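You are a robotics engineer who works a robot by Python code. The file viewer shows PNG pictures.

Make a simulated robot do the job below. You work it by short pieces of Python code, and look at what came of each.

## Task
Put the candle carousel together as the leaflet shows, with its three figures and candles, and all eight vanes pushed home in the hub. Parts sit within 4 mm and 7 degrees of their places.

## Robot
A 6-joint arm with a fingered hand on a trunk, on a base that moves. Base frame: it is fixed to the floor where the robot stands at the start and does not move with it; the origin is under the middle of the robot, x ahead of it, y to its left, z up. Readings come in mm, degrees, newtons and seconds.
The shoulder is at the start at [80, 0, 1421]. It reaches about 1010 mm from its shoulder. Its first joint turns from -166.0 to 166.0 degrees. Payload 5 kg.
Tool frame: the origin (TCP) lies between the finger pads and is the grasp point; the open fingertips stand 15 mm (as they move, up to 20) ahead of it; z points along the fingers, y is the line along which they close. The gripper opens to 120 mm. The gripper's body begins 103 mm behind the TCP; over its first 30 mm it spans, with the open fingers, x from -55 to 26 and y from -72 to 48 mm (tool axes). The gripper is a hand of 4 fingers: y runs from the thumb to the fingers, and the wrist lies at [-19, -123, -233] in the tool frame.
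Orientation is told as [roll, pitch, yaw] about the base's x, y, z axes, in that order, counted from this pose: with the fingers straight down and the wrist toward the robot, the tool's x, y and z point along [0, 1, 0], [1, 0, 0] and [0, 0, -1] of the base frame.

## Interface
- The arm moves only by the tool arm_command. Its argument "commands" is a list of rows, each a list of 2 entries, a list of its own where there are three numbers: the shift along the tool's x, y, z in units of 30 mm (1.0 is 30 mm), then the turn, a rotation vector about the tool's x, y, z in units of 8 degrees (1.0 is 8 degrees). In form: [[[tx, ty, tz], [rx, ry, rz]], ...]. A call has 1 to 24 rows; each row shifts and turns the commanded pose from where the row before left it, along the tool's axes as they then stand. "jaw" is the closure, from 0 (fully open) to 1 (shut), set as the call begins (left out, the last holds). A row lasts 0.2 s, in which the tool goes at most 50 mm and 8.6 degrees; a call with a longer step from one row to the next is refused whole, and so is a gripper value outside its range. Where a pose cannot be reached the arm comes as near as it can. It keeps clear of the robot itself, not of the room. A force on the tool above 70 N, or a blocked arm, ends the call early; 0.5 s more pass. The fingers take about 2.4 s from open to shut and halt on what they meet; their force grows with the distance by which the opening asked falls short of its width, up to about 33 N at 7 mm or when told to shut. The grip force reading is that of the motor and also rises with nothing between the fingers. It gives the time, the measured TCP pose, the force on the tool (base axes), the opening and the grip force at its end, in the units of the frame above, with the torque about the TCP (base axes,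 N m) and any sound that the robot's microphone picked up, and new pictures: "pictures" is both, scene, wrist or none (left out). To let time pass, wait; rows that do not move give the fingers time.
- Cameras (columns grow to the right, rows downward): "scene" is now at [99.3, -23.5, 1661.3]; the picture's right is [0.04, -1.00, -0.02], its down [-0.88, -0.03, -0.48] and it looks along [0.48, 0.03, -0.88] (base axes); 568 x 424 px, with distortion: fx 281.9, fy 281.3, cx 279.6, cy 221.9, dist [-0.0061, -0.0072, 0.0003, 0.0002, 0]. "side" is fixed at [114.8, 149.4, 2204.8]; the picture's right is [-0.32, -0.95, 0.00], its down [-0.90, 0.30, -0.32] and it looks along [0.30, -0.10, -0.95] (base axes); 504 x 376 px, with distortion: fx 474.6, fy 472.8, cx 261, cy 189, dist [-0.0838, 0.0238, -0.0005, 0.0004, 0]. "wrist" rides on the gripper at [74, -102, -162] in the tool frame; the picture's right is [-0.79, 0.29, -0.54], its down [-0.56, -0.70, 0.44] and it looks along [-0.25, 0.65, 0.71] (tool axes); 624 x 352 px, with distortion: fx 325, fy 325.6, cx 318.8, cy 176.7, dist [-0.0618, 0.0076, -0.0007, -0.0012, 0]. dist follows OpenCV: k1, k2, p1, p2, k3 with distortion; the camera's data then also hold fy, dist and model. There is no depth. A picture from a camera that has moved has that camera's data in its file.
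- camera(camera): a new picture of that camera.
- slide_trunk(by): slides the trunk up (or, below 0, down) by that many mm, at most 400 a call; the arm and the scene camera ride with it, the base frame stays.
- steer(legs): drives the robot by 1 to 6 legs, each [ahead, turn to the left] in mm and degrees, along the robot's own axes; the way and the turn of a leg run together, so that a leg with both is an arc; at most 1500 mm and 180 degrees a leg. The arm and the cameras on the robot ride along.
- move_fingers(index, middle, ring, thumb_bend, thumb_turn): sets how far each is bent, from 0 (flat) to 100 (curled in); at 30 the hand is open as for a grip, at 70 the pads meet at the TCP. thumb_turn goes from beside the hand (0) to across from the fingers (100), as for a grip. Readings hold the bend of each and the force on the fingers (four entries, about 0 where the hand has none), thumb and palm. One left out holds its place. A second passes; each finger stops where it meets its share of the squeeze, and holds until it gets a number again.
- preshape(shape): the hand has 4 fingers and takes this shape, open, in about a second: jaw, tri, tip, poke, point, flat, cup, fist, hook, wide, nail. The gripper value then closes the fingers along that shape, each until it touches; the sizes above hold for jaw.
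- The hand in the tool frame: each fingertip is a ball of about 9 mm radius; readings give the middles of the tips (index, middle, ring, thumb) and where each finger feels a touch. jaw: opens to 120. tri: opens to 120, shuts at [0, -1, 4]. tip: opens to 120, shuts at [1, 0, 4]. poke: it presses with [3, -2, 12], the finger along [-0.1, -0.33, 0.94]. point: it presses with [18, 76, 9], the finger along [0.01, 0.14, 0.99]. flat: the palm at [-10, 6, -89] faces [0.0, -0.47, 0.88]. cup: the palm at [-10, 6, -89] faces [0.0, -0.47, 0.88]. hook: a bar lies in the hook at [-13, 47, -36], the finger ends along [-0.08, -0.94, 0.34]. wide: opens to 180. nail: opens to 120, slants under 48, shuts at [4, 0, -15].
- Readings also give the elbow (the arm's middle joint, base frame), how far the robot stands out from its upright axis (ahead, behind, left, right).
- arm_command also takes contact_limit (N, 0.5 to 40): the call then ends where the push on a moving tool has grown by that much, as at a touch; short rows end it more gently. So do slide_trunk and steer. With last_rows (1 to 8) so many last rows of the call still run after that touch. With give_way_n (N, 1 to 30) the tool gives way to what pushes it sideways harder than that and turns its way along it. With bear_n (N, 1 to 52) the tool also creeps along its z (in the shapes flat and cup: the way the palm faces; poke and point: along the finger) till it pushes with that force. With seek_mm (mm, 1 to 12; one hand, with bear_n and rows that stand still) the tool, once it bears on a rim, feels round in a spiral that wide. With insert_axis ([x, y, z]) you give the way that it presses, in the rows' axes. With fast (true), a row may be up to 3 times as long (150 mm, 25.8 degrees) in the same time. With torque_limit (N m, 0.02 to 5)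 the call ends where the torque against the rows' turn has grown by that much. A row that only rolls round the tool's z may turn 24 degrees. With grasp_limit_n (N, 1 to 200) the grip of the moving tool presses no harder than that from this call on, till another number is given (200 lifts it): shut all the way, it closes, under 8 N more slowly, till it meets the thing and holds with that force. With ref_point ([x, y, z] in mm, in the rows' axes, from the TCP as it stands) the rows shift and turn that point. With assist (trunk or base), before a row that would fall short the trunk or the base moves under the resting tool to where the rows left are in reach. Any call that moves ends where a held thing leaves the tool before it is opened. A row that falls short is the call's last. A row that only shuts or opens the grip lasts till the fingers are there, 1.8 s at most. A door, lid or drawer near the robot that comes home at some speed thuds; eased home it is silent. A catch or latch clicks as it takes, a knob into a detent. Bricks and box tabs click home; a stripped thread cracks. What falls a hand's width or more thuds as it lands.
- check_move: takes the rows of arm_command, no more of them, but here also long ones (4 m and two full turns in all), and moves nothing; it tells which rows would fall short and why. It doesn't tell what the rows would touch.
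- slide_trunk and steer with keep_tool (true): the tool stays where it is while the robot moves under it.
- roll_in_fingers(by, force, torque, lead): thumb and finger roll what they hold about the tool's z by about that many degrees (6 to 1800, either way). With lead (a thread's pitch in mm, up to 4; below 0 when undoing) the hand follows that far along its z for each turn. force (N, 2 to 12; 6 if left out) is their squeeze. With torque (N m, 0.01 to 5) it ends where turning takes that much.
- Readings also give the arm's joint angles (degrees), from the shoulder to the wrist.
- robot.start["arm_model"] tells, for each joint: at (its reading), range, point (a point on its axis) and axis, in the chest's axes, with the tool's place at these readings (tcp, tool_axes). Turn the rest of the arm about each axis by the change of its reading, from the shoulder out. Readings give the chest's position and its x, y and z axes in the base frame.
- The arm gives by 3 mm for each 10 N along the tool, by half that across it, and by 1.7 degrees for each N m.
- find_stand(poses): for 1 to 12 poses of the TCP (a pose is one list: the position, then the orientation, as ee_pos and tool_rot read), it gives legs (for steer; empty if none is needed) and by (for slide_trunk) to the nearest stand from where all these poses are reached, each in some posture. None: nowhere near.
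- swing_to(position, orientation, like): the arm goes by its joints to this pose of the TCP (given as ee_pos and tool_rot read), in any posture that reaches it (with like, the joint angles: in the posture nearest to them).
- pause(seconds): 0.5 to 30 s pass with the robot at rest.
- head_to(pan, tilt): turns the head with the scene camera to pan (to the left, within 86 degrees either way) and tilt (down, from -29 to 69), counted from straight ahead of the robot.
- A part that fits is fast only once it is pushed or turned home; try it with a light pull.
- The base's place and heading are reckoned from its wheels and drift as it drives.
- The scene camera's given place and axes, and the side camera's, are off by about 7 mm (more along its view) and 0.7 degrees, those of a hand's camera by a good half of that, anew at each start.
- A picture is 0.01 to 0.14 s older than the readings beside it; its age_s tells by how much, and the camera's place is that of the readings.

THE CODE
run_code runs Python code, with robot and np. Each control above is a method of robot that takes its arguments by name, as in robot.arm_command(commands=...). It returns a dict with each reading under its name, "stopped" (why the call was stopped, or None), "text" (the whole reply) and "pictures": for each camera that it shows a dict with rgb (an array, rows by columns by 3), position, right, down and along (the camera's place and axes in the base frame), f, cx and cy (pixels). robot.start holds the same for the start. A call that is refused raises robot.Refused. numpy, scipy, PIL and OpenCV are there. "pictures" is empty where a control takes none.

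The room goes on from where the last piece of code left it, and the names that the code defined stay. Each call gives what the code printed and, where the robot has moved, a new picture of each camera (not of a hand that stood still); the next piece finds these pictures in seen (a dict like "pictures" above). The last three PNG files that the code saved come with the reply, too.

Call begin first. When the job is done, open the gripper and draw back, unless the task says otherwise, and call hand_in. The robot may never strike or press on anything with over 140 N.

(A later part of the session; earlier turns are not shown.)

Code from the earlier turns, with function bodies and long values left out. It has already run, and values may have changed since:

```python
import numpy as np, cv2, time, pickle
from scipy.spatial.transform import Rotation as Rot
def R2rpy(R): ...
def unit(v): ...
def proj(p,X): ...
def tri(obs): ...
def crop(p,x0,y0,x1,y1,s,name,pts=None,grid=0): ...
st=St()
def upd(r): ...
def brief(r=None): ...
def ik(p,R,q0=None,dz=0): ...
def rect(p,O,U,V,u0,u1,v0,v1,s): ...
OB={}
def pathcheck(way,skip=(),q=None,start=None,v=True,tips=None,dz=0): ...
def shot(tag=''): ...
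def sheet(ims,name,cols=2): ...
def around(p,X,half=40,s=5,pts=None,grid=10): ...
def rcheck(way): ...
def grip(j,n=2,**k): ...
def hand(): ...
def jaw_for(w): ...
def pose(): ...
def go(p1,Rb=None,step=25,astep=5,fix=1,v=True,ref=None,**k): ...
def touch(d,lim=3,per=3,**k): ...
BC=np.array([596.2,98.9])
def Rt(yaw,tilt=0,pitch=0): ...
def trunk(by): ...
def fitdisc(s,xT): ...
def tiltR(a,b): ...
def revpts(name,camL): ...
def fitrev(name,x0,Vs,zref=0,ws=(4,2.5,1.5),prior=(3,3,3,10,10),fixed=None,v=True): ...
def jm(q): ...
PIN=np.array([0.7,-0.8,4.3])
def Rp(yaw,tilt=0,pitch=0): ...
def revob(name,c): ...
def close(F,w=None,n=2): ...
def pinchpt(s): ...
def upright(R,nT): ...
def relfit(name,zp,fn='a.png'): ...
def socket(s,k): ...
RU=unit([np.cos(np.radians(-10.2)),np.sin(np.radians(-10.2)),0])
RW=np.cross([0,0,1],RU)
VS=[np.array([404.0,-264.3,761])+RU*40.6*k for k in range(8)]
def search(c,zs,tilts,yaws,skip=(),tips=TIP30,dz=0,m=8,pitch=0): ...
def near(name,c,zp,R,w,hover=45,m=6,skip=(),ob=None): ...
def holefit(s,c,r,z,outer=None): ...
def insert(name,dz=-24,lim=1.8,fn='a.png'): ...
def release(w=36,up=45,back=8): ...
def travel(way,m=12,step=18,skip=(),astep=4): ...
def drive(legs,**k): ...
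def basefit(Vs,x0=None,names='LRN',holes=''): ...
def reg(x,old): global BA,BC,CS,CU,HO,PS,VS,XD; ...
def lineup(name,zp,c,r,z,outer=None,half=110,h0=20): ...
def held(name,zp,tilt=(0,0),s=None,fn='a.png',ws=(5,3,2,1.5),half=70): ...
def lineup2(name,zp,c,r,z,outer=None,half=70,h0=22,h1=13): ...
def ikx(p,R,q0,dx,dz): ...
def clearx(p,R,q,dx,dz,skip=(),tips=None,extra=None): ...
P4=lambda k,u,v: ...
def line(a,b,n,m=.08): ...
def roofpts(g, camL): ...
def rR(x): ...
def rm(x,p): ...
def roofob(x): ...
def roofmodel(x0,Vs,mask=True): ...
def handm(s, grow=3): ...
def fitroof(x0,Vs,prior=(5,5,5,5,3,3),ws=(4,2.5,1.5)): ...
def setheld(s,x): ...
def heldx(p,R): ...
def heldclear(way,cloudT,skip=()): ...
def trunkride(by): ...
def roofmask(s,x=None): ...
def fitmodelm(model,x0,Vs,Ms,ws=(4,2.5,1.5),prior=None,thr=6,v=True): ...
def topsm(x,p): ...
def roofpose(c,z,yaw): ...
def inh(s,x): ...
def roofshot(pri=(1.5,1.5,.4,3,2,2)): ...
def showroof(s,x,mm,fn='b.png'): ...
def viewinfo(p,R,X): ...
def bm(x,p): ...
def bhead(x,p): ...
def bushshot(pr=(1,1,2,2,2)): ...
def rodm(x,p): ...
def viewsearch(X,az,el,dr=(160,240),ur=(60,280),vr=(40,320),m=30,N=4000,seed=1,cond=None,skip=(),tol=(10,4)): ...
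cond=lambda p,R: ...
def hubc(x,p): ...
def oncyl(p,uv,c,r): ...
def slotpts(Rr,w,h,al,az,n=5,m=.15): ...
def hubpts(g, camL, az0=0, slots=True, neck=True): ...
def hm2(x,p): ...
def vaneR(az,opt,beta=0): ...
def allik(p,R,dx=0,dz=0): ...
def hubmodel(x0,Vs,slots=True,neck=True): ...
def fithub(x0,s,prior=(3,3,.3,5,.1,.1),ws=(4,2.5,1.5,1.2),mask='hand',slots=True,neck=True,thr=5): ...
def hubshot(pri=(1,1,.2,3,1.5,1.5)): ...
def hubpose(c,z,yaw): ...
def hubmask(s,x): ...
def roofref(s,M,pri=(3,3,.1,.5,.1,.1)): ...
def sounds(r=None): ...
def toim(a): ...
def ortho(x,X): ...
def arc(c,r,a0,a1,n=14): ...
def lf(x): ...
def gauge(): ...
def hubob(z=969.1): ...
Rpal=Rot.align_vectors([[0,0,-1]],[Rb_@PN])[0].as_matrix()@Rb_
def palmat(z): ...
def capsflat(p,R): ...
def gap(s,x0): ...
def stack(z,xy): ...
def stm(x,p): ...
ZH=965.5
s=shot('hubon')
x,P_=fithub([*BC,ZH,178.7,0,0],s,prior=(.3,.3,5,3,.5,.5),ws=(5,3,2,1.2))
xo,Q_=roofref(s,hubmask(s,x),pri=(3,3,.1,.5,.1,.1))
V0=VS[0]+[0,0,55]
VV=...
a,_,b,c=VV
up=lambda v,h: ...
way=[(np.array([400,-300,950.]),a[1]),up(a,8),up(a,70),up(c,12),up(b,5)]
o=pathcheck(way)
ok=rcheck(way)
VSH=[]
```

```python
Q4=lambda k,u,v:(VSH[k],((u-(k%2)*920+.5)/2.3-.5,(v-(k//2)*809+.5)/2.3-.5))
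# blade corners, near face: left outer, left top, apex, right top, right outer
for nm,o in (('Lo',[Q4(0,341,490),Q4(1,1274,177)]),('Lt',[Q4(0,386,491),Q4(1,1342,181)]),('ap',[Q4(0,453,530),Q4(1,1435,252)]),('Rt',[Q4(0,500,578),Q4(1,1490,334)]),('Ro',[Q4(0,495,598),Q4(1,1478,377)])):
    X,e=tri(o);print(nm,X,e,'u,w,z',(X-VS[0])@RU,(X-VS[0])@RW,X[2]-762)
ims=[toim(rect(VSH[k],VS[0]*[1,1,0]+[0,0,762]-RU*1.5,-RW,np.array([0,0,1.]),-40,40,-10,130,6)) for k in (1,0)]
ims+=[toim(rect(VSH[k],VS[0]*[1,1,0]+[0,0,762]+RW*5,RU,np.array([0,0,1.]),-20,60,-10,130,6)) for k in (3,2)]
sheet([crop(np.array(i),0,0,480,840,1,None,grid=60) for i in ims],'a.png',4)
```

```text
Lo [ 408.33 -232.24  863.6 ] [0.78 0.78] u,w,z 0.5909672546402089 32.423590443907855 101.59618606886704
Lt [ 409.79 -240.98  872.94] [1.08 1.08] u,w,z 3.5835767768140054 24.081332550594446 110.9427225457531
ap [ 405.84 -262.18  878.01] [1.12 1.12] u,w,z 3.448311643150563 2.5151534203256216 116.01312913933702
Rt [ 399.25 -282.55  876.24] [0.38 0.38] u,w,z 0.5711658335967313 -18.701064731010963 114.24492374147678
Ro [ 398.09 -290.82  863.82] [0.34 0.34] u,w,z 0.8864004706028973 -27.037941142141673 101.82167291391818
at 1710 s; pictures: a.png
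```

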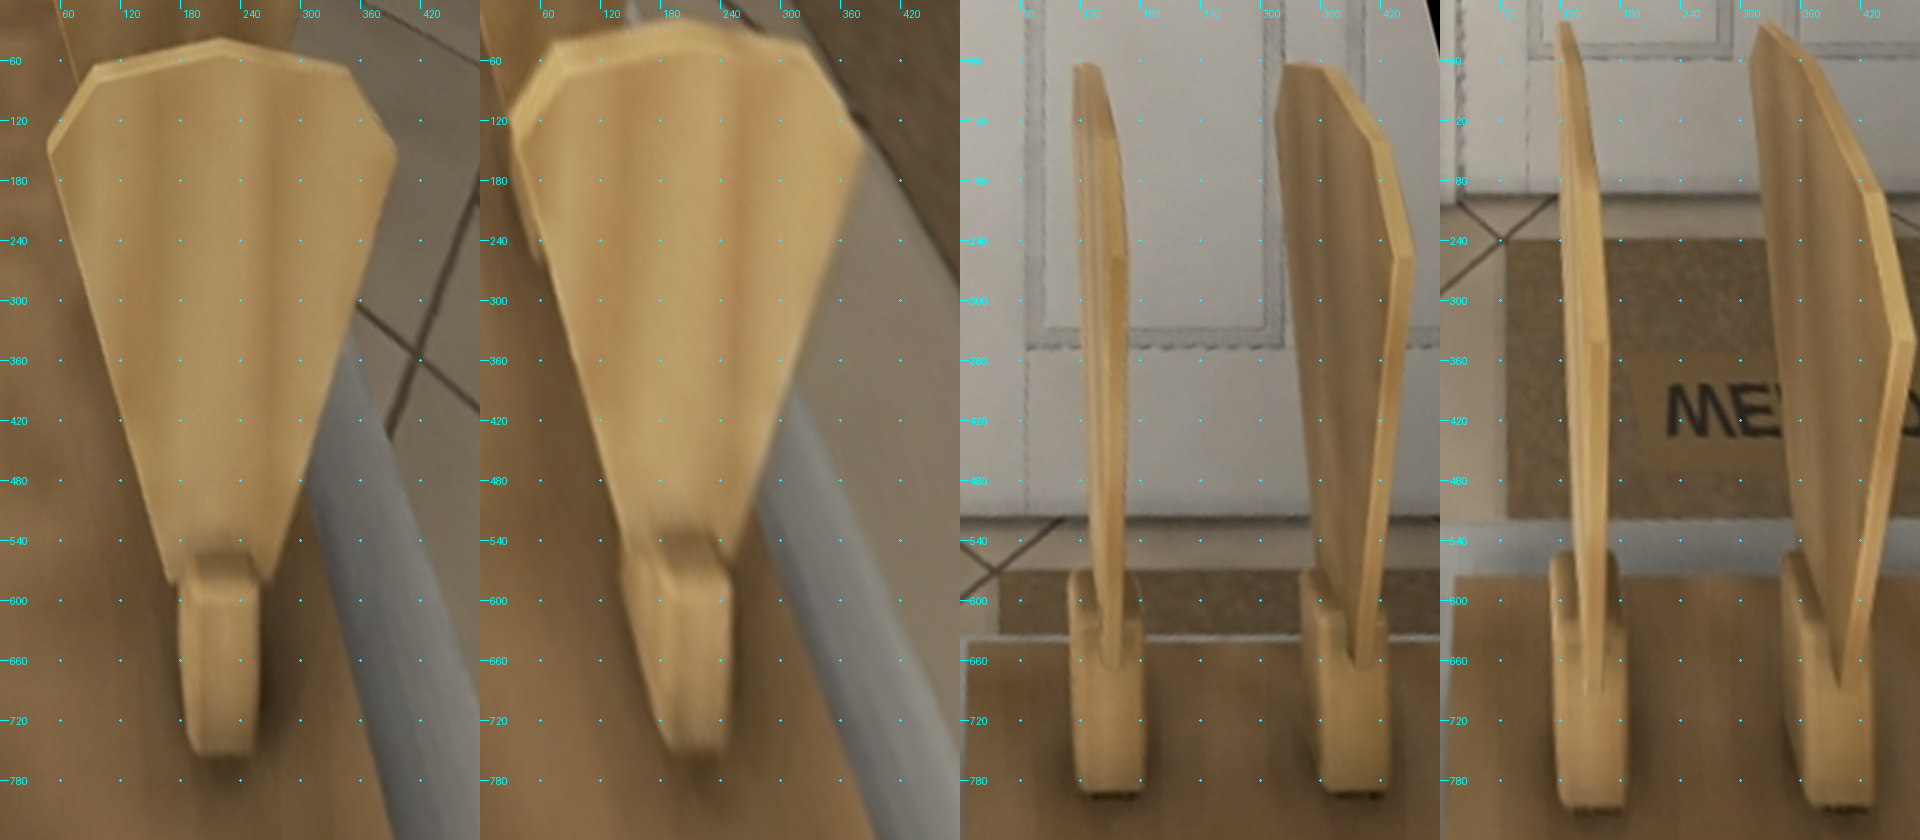

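```python
def prism(poly,axis,lo,hi):
    """convex polygon (k x 2, ccw or cw) extruded; returns vertices, edges with two face normals, planes"""
    k=len(poly);o=[i for i in range(3) if i!=axis];V=np.zeros((2*k,3));V[:k,o]=poly;V[k:,o]=poly;V[:k,axis]=lo;V[k:,axis]=hi
    c=V.mean(0);ax=np.eye(3)[axis];N=[]
    for i in range(k):
        n=unit(np.cross(V[(i+1)%k]-V[i],ax));N.append(n*np.sign(n@(V[i]-c)))
    E=[]
    for i in range(k):
        j=(i+1)%k;E+=[(i,j,N[i],-ax),(k+i,k+j,N[i],ax),(i,k+i,N[i],N[i-1])]
    PL=np.array([np.r_[N[i],N[i]@V[i]] for i in range(k)]+[np.r_[-ax,-lo],np.r_[ax,hi]])
    return V,E,PL
def octa(a,b,c): return np.array([[a,b-c],[a-c,b],[-a+c,b],[-a,b-c],[-a,-b+c],[-a+c,-b],[a-c,-b],[a,-b+c]])
VG0=np.array([8.3,23,29.3,101,21.3,113,117,1.5,5.5,5.5,28, 4,2.5,14])
def vparts(g,tenon=True):
    b0,z0,b1,z1,b2,z2,z3,t,hw,ht,ln,tw,tt,tl=g
    P=[prism(np.array([[b0,z0],[b1,z1],[b2,z2],[0,z3],[-b2,z2],[-b1,z1],[-b0,z0]]),1,-t,t),prism(octa(hw,ht,1.0),2,0,ln)]
    if tenon: P.append(prism(np.array([[tw,tt],[-tw,tt],[-tw,-tt],[tw,-tt]]),2,-tl,0))
    return P
def vsel(g,camL,tenon=True,ds=(4,2.5,1.5),parts=(0,1,2)):
    P=vparts(g,tenon);S=[]
    for a,(V,E,PL) in enumerate(P):
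        if a not in parts: continue
        for i,j,n1,n2 in E:
            v=camL-V[i]
            if (v@n1)*(v@n2)>=0: continue
            L=np.linalg.norm(V[j]-V[i]);n=int(L/ds[a])
            if L<1.8: continue
            for t in (np.arange(max(n,1))+.5)/max(n,1):
                X=V[i]+t*(V[j]-V[i]);d=unit(X-camL);hit=False
                for b,(_,_,Q) in enumerate(P):
                    if b==a: continue
                    den=Q[:,:3]@d;num=Q[:,3]+.35-Q[:,:3]@X
                    lo=np.max(np.where(den<-1e-9,num/np.where(np.abs(den)<1e-9,1,den),-1e9));hi=np.min(np.where(den>1e-9,num/np.where(np.abs(den)<1e-9,1,den),1e9))
                    if lo<hi and not np.any((np.abs(den)<1e-9)&(num<0)): hit=True
                if not hit:S.append((a,i,j,t))
    return S
def vpts(g,S,tenon=True):
    P=vparts(g,tenon);X=np.array([P[a][0][i]*(1-t)+P[a][0][j]*t for a,i,j,t in S]);T=np.array([unit(P[a][0][j]-P[a][0][i]) for a,i,j,t in S]);return X,T
RV0=np.c_[-RW,RU,[0,0,1]];print(np.linalg.det(RV0))
x0=np.r_[VS[0][:2]+RU[:2]*1.5+RW[:2]*2.8,762,0,0,0,VG0[:11],np.zeros(12)]
SS={id(p):vsel(VG0,RV0.T@(p['position']-x0[:3]),False) for p in VSH};idx={id(p):i for i,p in enumerate(VSH)}
def vm(x,p):
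    X,T=vpts(np.r_[x[6:17],VG0[11:]],SS[id(p)],False);Rm=Rot.from_rotvec(x[3:6],degrees=True).as_matrix()@RV0;i=idx[id(p)]
    return X@Rm.T+x[:3]+x[17+3*i:20+3*i],T@Rm.T
xv=fitmodelm(vm,x0,VSH,[None]*4,ws=(4,3,2,1.5),prior=[3,3,1,3,3,3,1,2,2,2,2,2,2,.5,1,1,2]+[.25]*12,thr=5)
sheet([crop(s,40,50,290,280,3.7,None,pts=proj(s,vm(xv,s)[0]),grid=20) for s in VSH],'a.png',2)
```

```text
1.0000000000000002
fit [ 406.1  -261.96  763.95    0.21   -0.2    -0.94    8.76   22.15   30.41   97.8    21.95  111.1   116.14    0.7     6.      4.21   26.69    0.26   -0.06   -0.2     0.1    -0.32    0.89   -0.06    0.34   -0.02   -0.32    0.05   -0.06] med [(0.22, 75), (0.15, 80), (0.28, 72), (0.32, 69)]
at 1710 s; pictures: a.png
```

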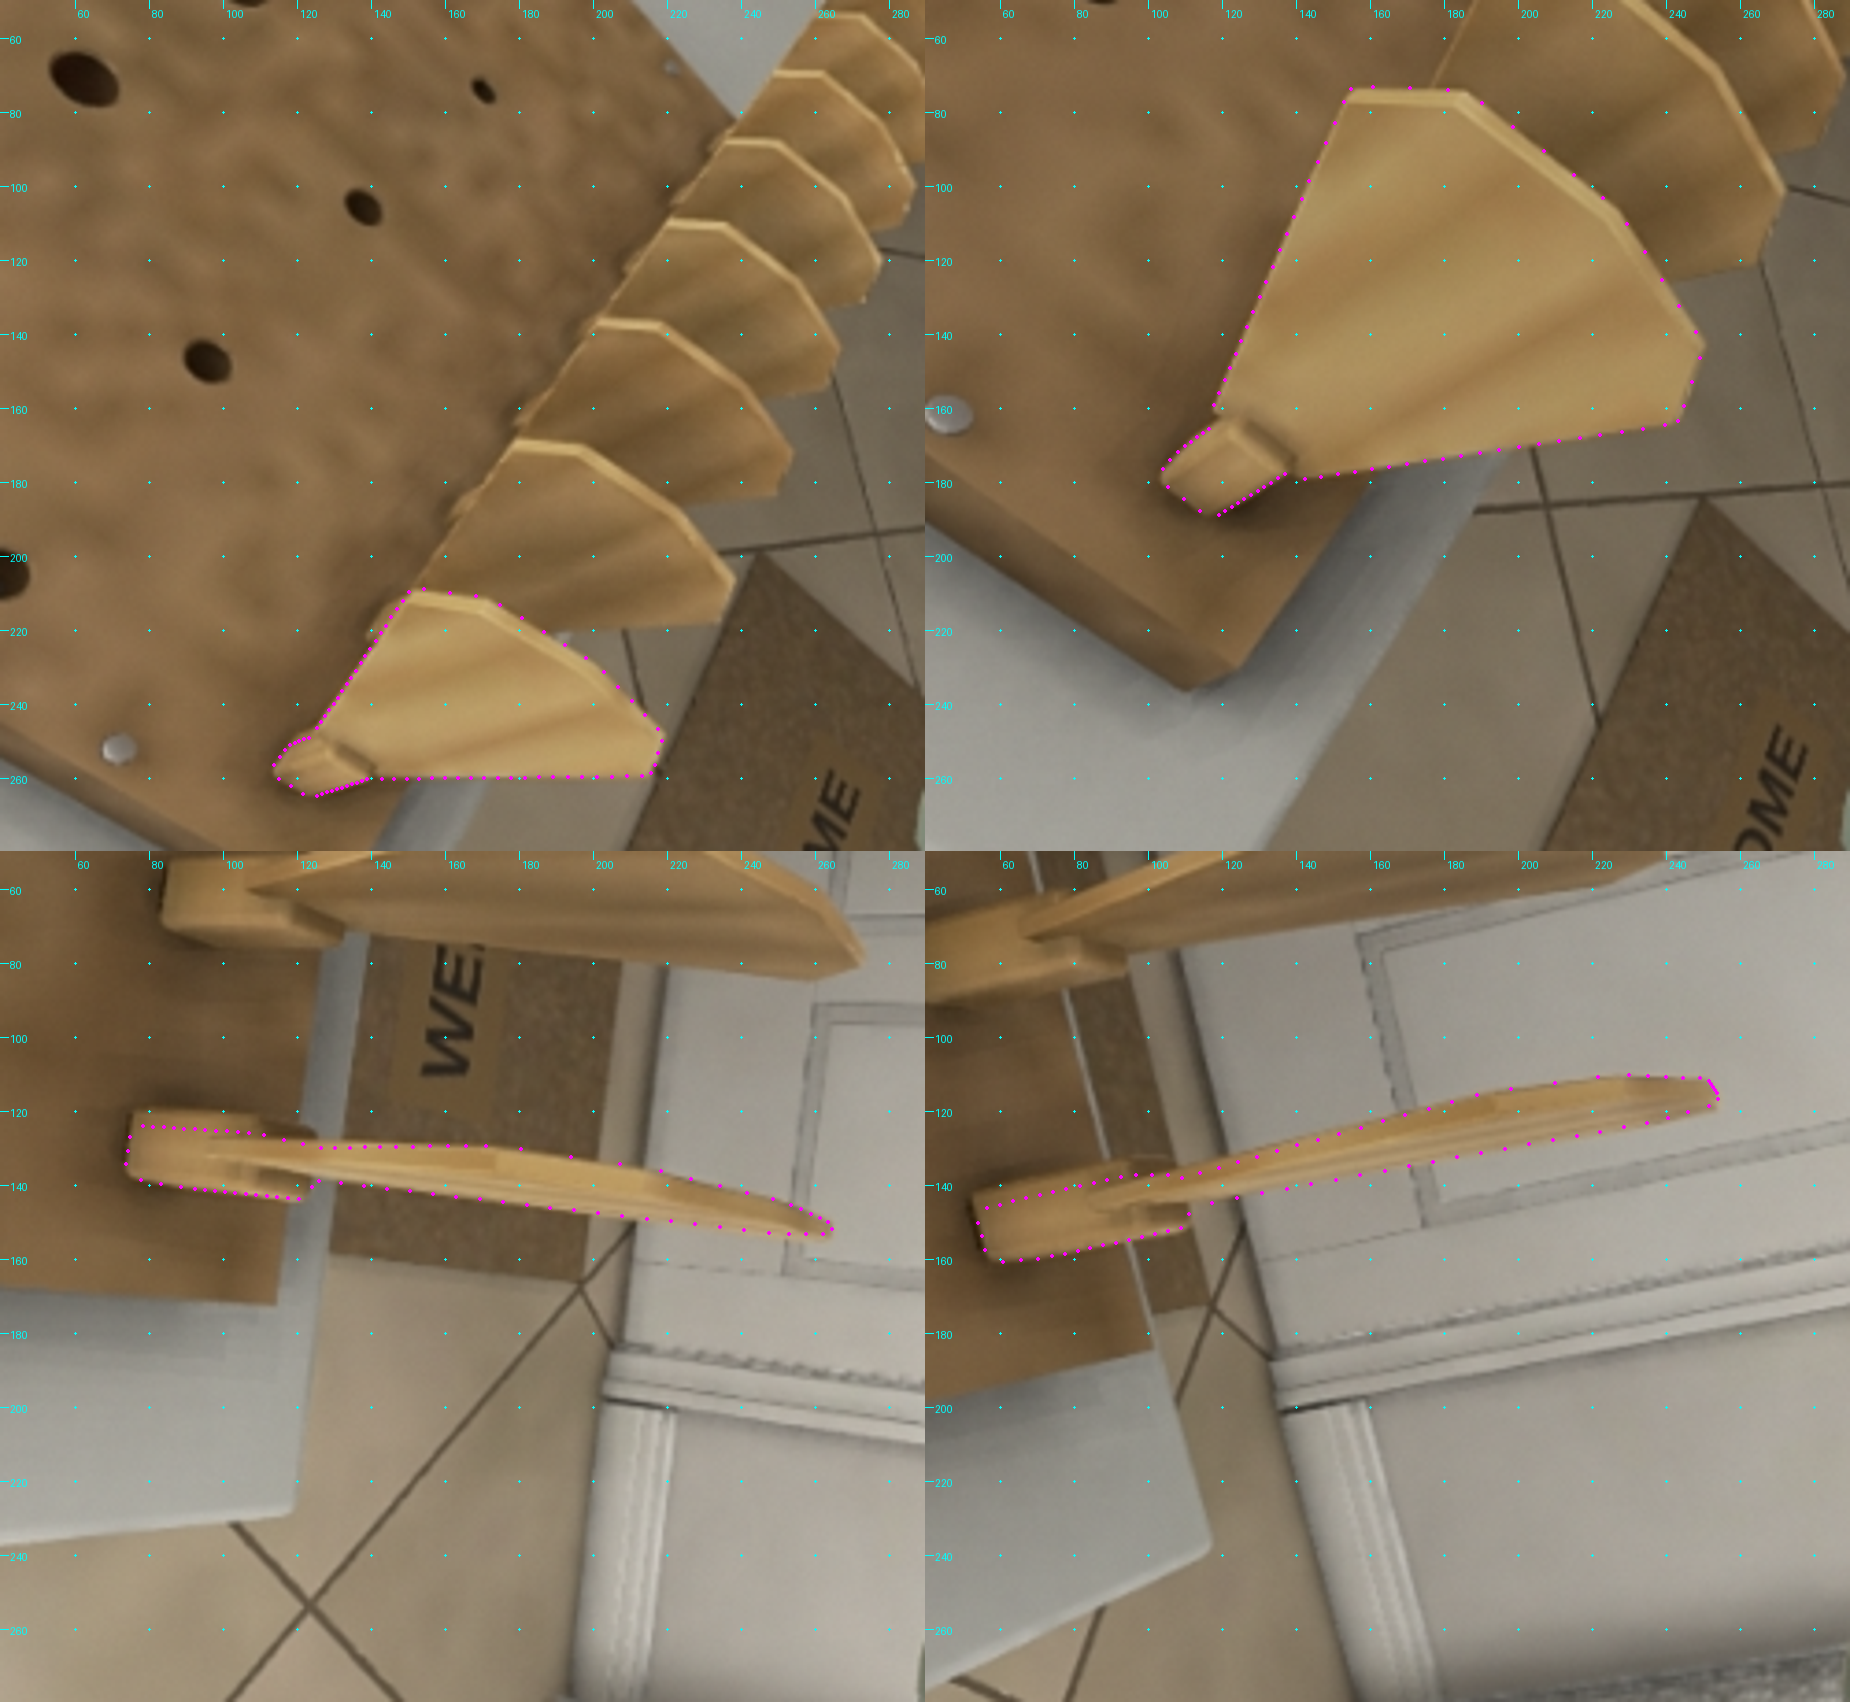

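```python
x0=xv.copy();x0[:2]+=RU[:2]*1.3;x0[13]=1.45;x0[14]=5.8;x0[15]=5.5;x0[17:]=0;x0[3]+=0;x0[4]-=.5
xv=fitmodelm(vm,x0,VSH,[None]*4,ws=(3,2,1.5,1.2),prior=[3,3,1,3,3,3,1,2,2,2,2,2,2,.1,.3,.3,2]+[.25]*12,thr=5)
sheet([crop(s,40,50,290,280,3.7,None,pts=proj(s,vm(xv,s)[0]),grid=20) for s in VSH],'a.png',2)
```

```text
fit [ 407.58 -262.21  763.99   -0.12   -1.27   -0.18    8.89   21.96   30.06   98.39   22.01  111.15  116.18    1.39    5.81    5.71   27.23    0.21   -0.06   -0.14    0.04   -0.47    0.85   -0.03    0.46   -0.01   -0.21    0.06   -0.19] med [(0.14, 78), (0.1, 79), (0.18, 75), (0.17, 81)]
at 1710 s; pictures: a.png
```

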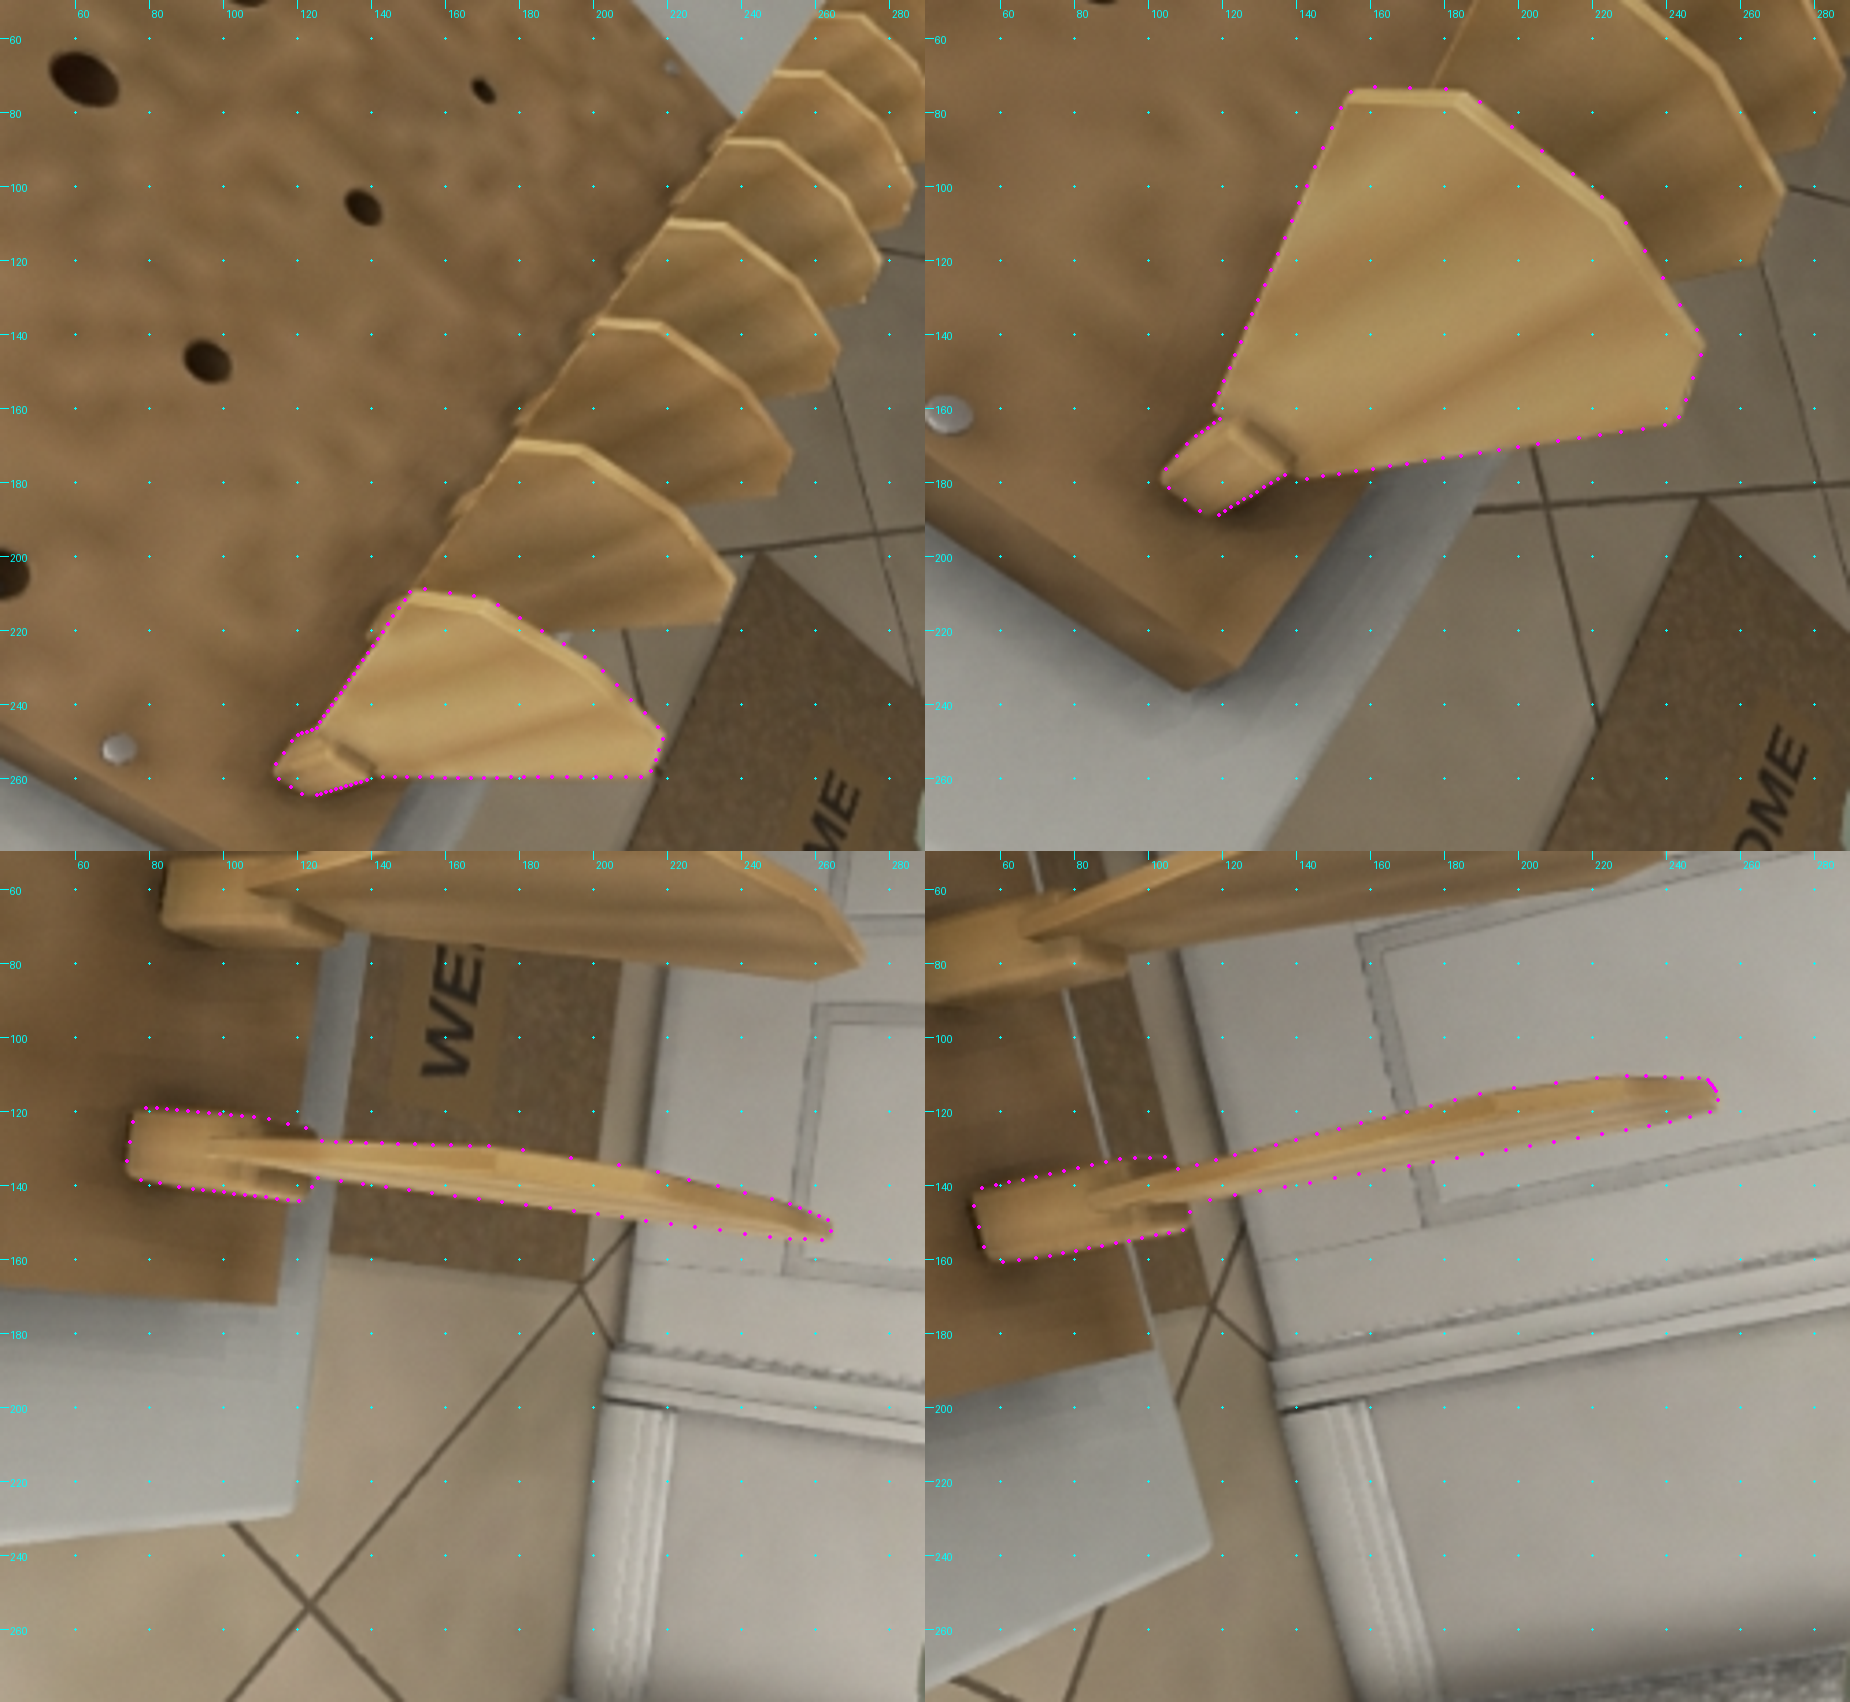

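```python
VG=np.r_[xv[6:17],4,2.5,14];VG[7]=1.45
V0c=np.array([407.6,-262.2,764.0])
print(st.r['chest position'])
sd2=[np.array(a,float) for a in ([20,0,0,125,40,-70,110],[30,15,0,100,70,-100,80],[30,2,0,90,122,-90,-124],[10,0,0,110,90,-40,-90],[20,0,0,125,40,-70,-150])]
for opt in (-1,1):
  for az in (205,220,235,250,265):
    row=[]
    for dx,dz in ((0,-100),(0,0),(0,100),(-90,0)):
        R,er=vaneR(az,opt);best=None
        for q0 in (sd2[:2] if opt<0 else sd2[2:4]):
            qs=[ikx(np.r_[BC,965]+er*r,R,q0,dx,dz) for r in (135,185)]
            if max(e for q,e in qs)<.3:
                m=min(jm(q) for q,e in qs)
                if best is None or m>best[0]: best=(round(m),np.round(qs[0][0][[0,1,3,4,5,6]]).astype(int).tolist())
        row.append(best)
    print(opt,az,row)
```

```text
[-62.2, -12.6, 1343.7]
-1 205 [None, (-20, [-7, -21, 137, -2, -58, 146]), (-22, [-7, -23, 122, -3, -39, 147]), (-6, [-5, -7, 126, 0, -60, 144])]
-1 220 [None, (-10, [15, -14, 132, 31, -68, 111]), (-13, [15, -17, 117, 37, -53, 99]), (3, [11, -1, 120, 28, -67, 115])]
-1 235 [(12, [25, 6, 132, 48, -95, 107]), (5, [25, -2, 121, 48, -83, 94]), (2, [25, -5, 107, 51, -72, 80]), (16, [20, 9, 108, 45, -78, 96])]
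-1 250 [(6, [28, 17, 115, 59, -103, 96]), (14, [28, 11, 106, 57, -94, 82]), (16, [28, 8, 92, 57, -85, 68]), (21, [24, 22, 90, 55, -88, 81])]
-1 265 [(1, [28, 29, 96, 64, -109, 83]), (8, [28, 24, 86, 60, -102, 70]), (16, [28, 23, 71, 58, -94, 56]), (16, [24, 37, 65, 58, -94, 64])]
1 205 [(-7, [22, -10, 113, 119, -66, -126]), (-6, [23, -10, 96, 124, -75, -141]), (-1, [23, -5, 73, 127, -85, -156]), (5, [17, 2, 83, 125, -70, -145])]
1 220 [(8, [28, 3, 100, 120, -83, -116]), (9, [28, 3, 82, 121, -92, -131]), (6, [28, 9, 56, 119, -102, -148]), (19, [23, 16, 66, 121, -90, -137])]
1 235 [(10, [28, 17, 82, 123, -98, -112]), (1, [28, 19, 61, 119, -108, -127]), None, (0, [24, 38, 28, 116, -110, -142])]
1 250 [None, None, None, None]
1 265 [None, None, None, None]
at 1710 s; pictures: none, as the robot has not moved
```

```python
def vaneob(c,Rm):
    b0,z0,b1,z1,b2,z2,z3=VG[:7];zs=np.arange(0,116,7.);hw=np.interp(zs,[0,z0-.1,z0,z1,z2,z3],[5.8,5.8,b0,b1,b2,0])
    X=np.array([[u*w,0,z] for z,w in zip(zs,hw) for u in (-1,-.5,0,.5,1)]+[[b1,0,z1],[-b1,0,z1],[b2,0,z2],[-b2,0,z2],[0,0,z3],[11,0,113.7],[-11,0,113.7]])
    return X@Rm.T+c
# rack positions from the survey views
def vmodel(c,Rm,s,tenon=True,parts=(0,1,2)):
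    S=vsel(VG,Rm.T@(s['position']-c),tenon,parts=parts);X,T=vpts(VG,S,tenon)
    def m(x,p):
        Rn=Rot.from_rotvec(x[3:6],degrees=True).as_matrix()@Rm;return X@Rn.T+x[:3],T@Rn.T
    return m
VC=[V0c+(np.array(VS[k])-VS[0]) for k in range(8)]
for k in range(8): OB['vane%d'%k]=vaneob(VC[k],RV0)
crop(VSH[0],80,20,330,280,4,'a.png',pts=proj(VSH[0],np.vstack([OB['vane%d'%k][-7:] for k in range(8)])))
upd_way=[(np.array([340,-260,990.]),pose()[1]),(np.array([450,-200,1010.]),Rt(0,-10))]
travel(upd_way,m=25)
trunk(50)
Rk=Rp(30,0);kn=np.r_[BC,ZH+31]
way=[(np.array([540,-40,1060.]),Rk),(kn+[0,0,50]-Rk@PIN,Rk)]
travel(way,m=25)
upd(robot.preshape(shape='tip'));grip(jaw_for(36))
for yaw in (-30,-15,0,15,30,45,60,75):
    R=Rp(yaw,0);o=[ik(kn+[0,0,h]-R@PIN,R) for h in (0,45)];print(yaw,[(round(jm(q)),round(e)) for q,e in o])
```

```text
[ 340. -260.  990.] [-43.56 -18.42 -64.4 ] clear (70.5, 'f0', 'vane0') ikerr 0.0 jump 6 [   3.7     7.52    0.    121.26  -77.27 -107.33   10.15]
[ 450. -200. 1010.] [-10.   0.   0.] clear (100.8, 'f0', 'vane0') ikerr 0.0 jump 8 [  27.66   17.16    0.    134.74    9.9  -114.01  -24.6 ]
t 1723.6 pos [446.9, -202.2, 1009.1] rot [-9.9, 0.0, -0.6] F [0.1, 0.3, 0.5] M [0.03, 0.01, 0.0] w 21.0 gf 0.0 stop: None
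t 1726.8 pos [448.1, -202.4, 1009.6] rot [-9.9, -0.1, -0.6] F [0.0, 0.4, 0.4] M [0.0, 0.0, -0.01] w 21.0 gf 0.1 stop: None
[-66.1, -22.4, 1391.2] [26.6, 10.6, 0.0, 131.9, 8.0, -104.6, -25.6]
[ 540.  -40. 1060.] [ 0.05 -2.86 28.09] clear (113.7, 'f0', 'hub') ikerr 0.0 jump 3 [  12.8    23.92    0.    120.83   26.19 -110.6   -24.8 ]
[ 598.05   97.05 1050.83] [ 0.05 -2.86 28.09] clear (35.4, 'f0', 'hub') ikerr 0.0 jump 4 [  -5.13   27.64    0.    111.14   14.43 -101.21  -16.14]
t 1735.1 pos [596.3, 97.4, 1049.3] rot [-0.1, -2.8, 28.5] F [-0.1, -0.7, 0.4] M [-0.01, 0.02, 0.0] w 21.0 gf 0.1 stop: None
  w 36.4 gf 0.0 ff [0.1, 0.0, 0.0, 0.1, 0.0, 0.1] tips [[1.3, 26.4, 6.0], [-11.2, -3.5, -54.4], [-32.4, -7.3, -64.3], [0.2, -28.2, 2.9]] 
-30 [(11, 0), (5, 0)]
-15 [(15, 0), (9, 0)]
0 [(18, 0), (11, 0)]
15 [(19, 0), (12, 0)]
30 [(17, 0), (11, 0)]
45 [(14, 0), (8, 0)]
60 [(10, 0), (5, 0)]
75 [(5, 0), (0, 0)]
at 1740 s; pictures: scene, wrist, side, a.png
```

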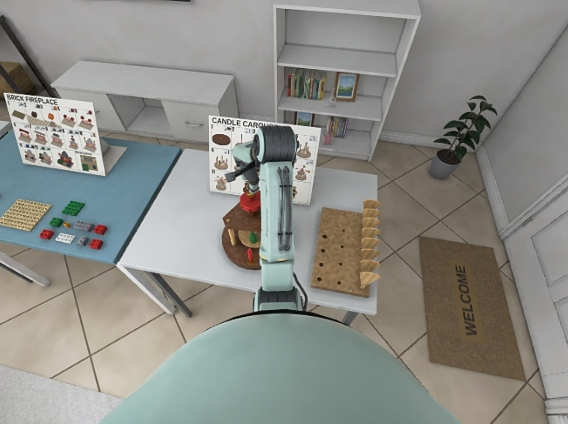

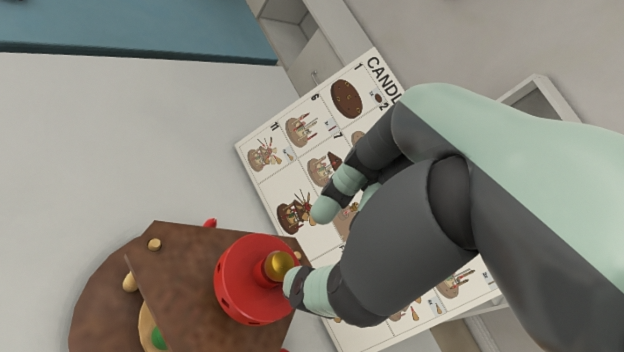

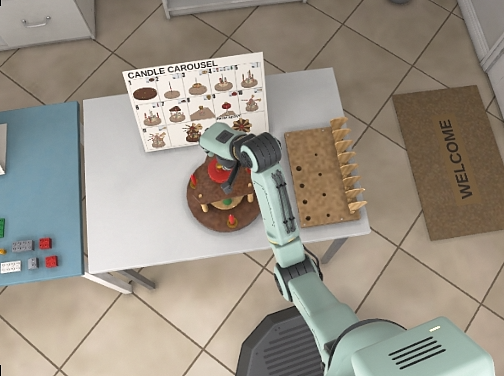

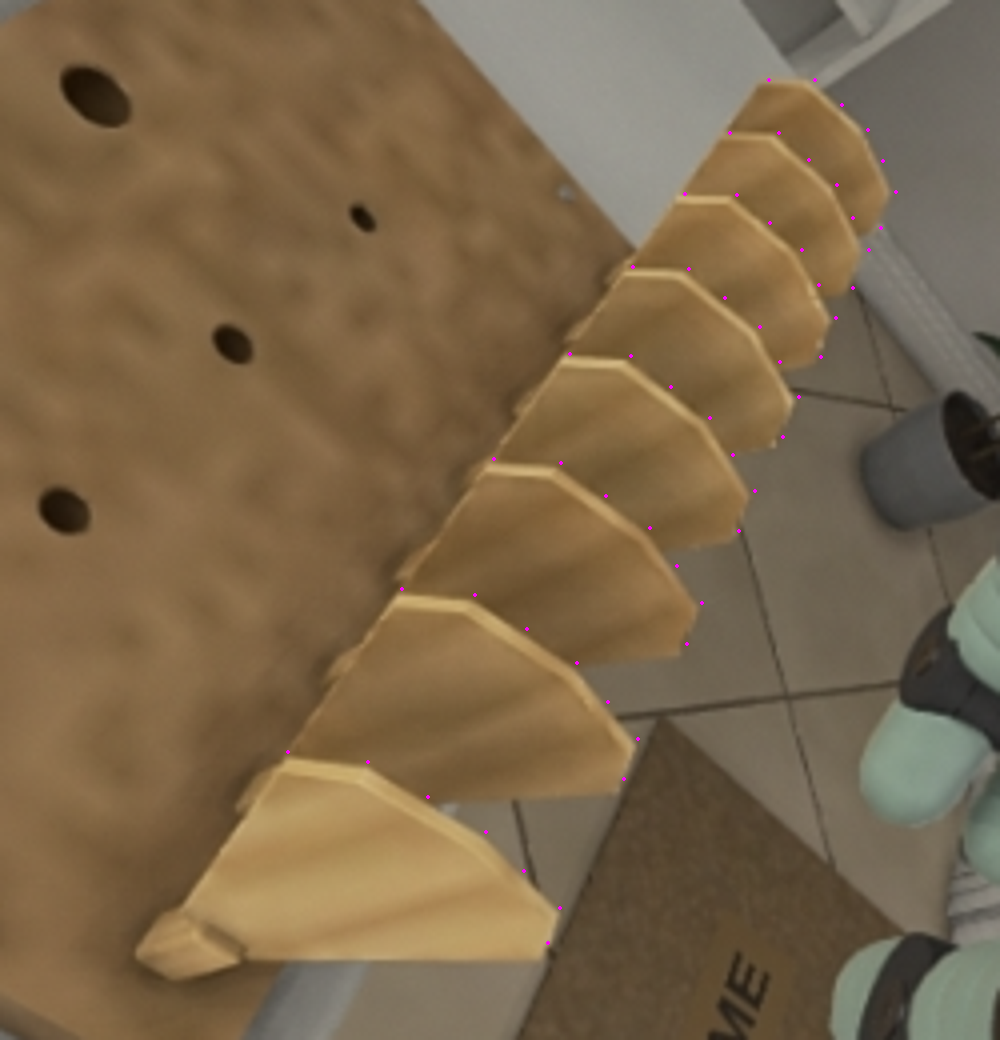

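```python
s=shot('hubon')
xo,Q_=roofref(s,hubmask(s,np.r_[BC,967,178,0,0]),pri=(3,3,.1,.5,.1,.1))
ims=[]
for z in (965,969):
    x,P_=fithub([*xo[:2],z,178.7,0,0],s,prior=(.1,.1,5,3,.1,.1),ws=(2.5,1.5,1.2));ims.append(around(s,x[:3],60,7,pts=P_))
sheet(ims,'a.png')
```

```text
fit [597.13  97.52 905.54 114.21   0.03   0.09] med [(0.2, 55)]
fit [595.99  97.81 968.57 178.64   0.03   0.  ] med [(0.14, 105)]
fit [595.96  97.84 968.65 178.49   0.02  -0.  ] med [(0.16, 105)]
at 1740 s; pictures: a.png
```

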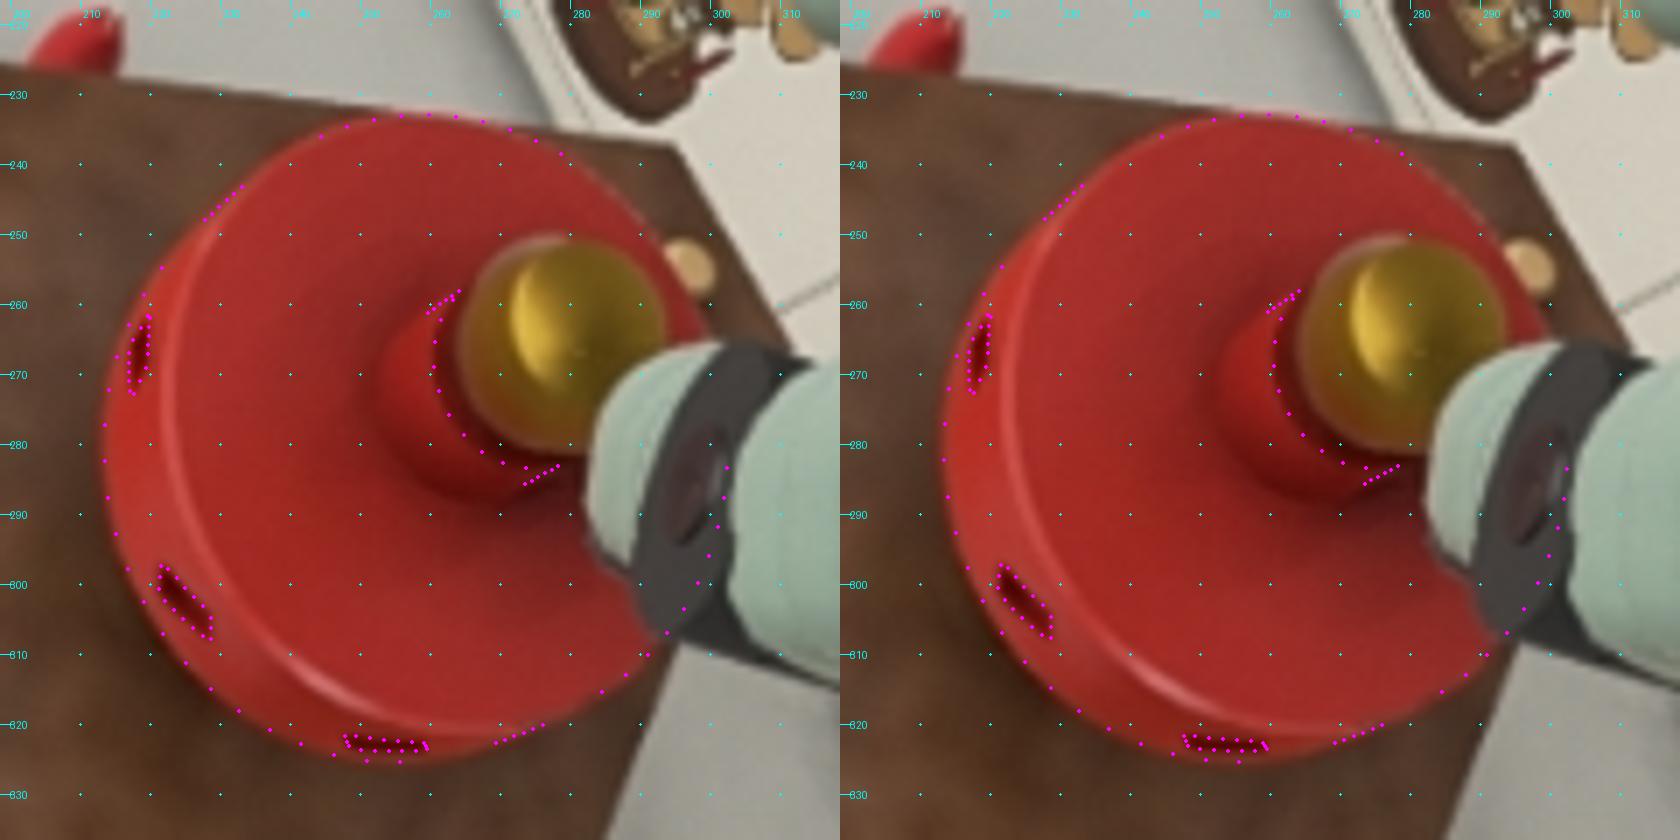

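```python
import inspect
s=shot('ctx');brief();hand()
sc=robot.camera(camera='scene')['pictures']['scene'];sd=robot.camera(camera='side')['pictures']['side']
from PIL import Image
Image.fromarray(s['rgb']).resize((1248,704),Image.LANCZOS).save('w.png')
Image.fromarray(sc['rgb']).resize((1136,848),Image.LANCZOS).save('sc.png')
Image.fromarray(sd['rgb']).resize((1260,940),Image.LANCZOS).save('sd.png')
print(pose()[0],R2rpy(pose()[1]),st.r.keys())
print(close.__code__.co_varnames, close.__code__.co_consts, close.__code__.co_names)
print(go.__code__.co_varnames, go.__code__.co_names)
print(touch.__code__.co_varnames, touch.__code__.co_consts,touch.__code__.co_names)
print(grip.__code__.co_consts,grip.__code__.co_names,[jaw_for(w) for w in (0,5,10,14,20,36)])
```

```text
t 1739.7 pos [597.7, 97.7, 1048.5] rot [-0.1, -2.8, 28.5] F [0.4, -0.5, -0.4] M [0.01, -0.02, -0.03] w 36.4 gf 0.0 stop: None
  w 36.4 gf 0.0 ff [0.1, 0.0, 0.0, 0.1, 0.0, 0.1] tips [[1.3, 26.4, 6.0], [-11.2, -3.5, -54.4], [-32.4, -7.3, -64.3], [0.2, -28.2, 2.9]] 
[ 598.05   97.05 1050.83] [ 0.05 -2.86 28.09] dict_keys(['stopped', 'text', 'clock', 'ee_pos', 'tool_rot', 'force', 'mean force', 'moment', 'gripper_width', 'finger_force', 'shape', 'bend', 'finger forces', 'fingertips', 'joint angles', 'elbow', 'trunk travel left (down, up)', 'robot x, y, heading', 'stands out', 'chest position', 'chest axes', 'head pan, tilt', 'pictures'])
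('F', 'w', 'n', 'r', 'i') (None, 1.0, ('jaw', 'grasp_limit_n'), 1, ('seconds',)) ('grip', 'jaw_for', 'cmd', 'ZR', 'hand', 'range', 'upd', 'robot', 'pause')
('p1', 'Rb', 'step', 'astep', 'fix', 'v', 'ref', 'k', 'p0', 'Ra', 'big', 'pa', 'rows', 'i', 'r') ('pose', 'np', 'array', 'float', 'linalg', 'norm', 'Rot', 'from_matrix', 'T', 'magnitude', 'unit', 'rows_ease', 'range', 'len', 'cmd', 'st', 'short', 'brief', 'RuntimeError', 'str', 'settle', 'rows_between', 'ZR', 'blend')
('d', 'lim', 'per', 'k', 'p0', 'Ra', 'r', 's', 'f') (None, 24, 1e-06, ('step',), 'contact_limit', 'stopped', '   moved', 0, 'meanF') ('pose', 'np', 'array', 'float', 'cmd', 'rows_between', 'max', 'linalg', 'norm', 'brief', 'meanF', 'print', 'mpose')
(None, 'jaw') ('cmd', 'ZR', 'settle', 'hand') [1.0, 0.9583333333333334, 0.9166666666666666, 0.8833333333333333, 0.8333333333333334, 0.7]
at 1740 s; pictures: w.png, sc.png, sd.png
```

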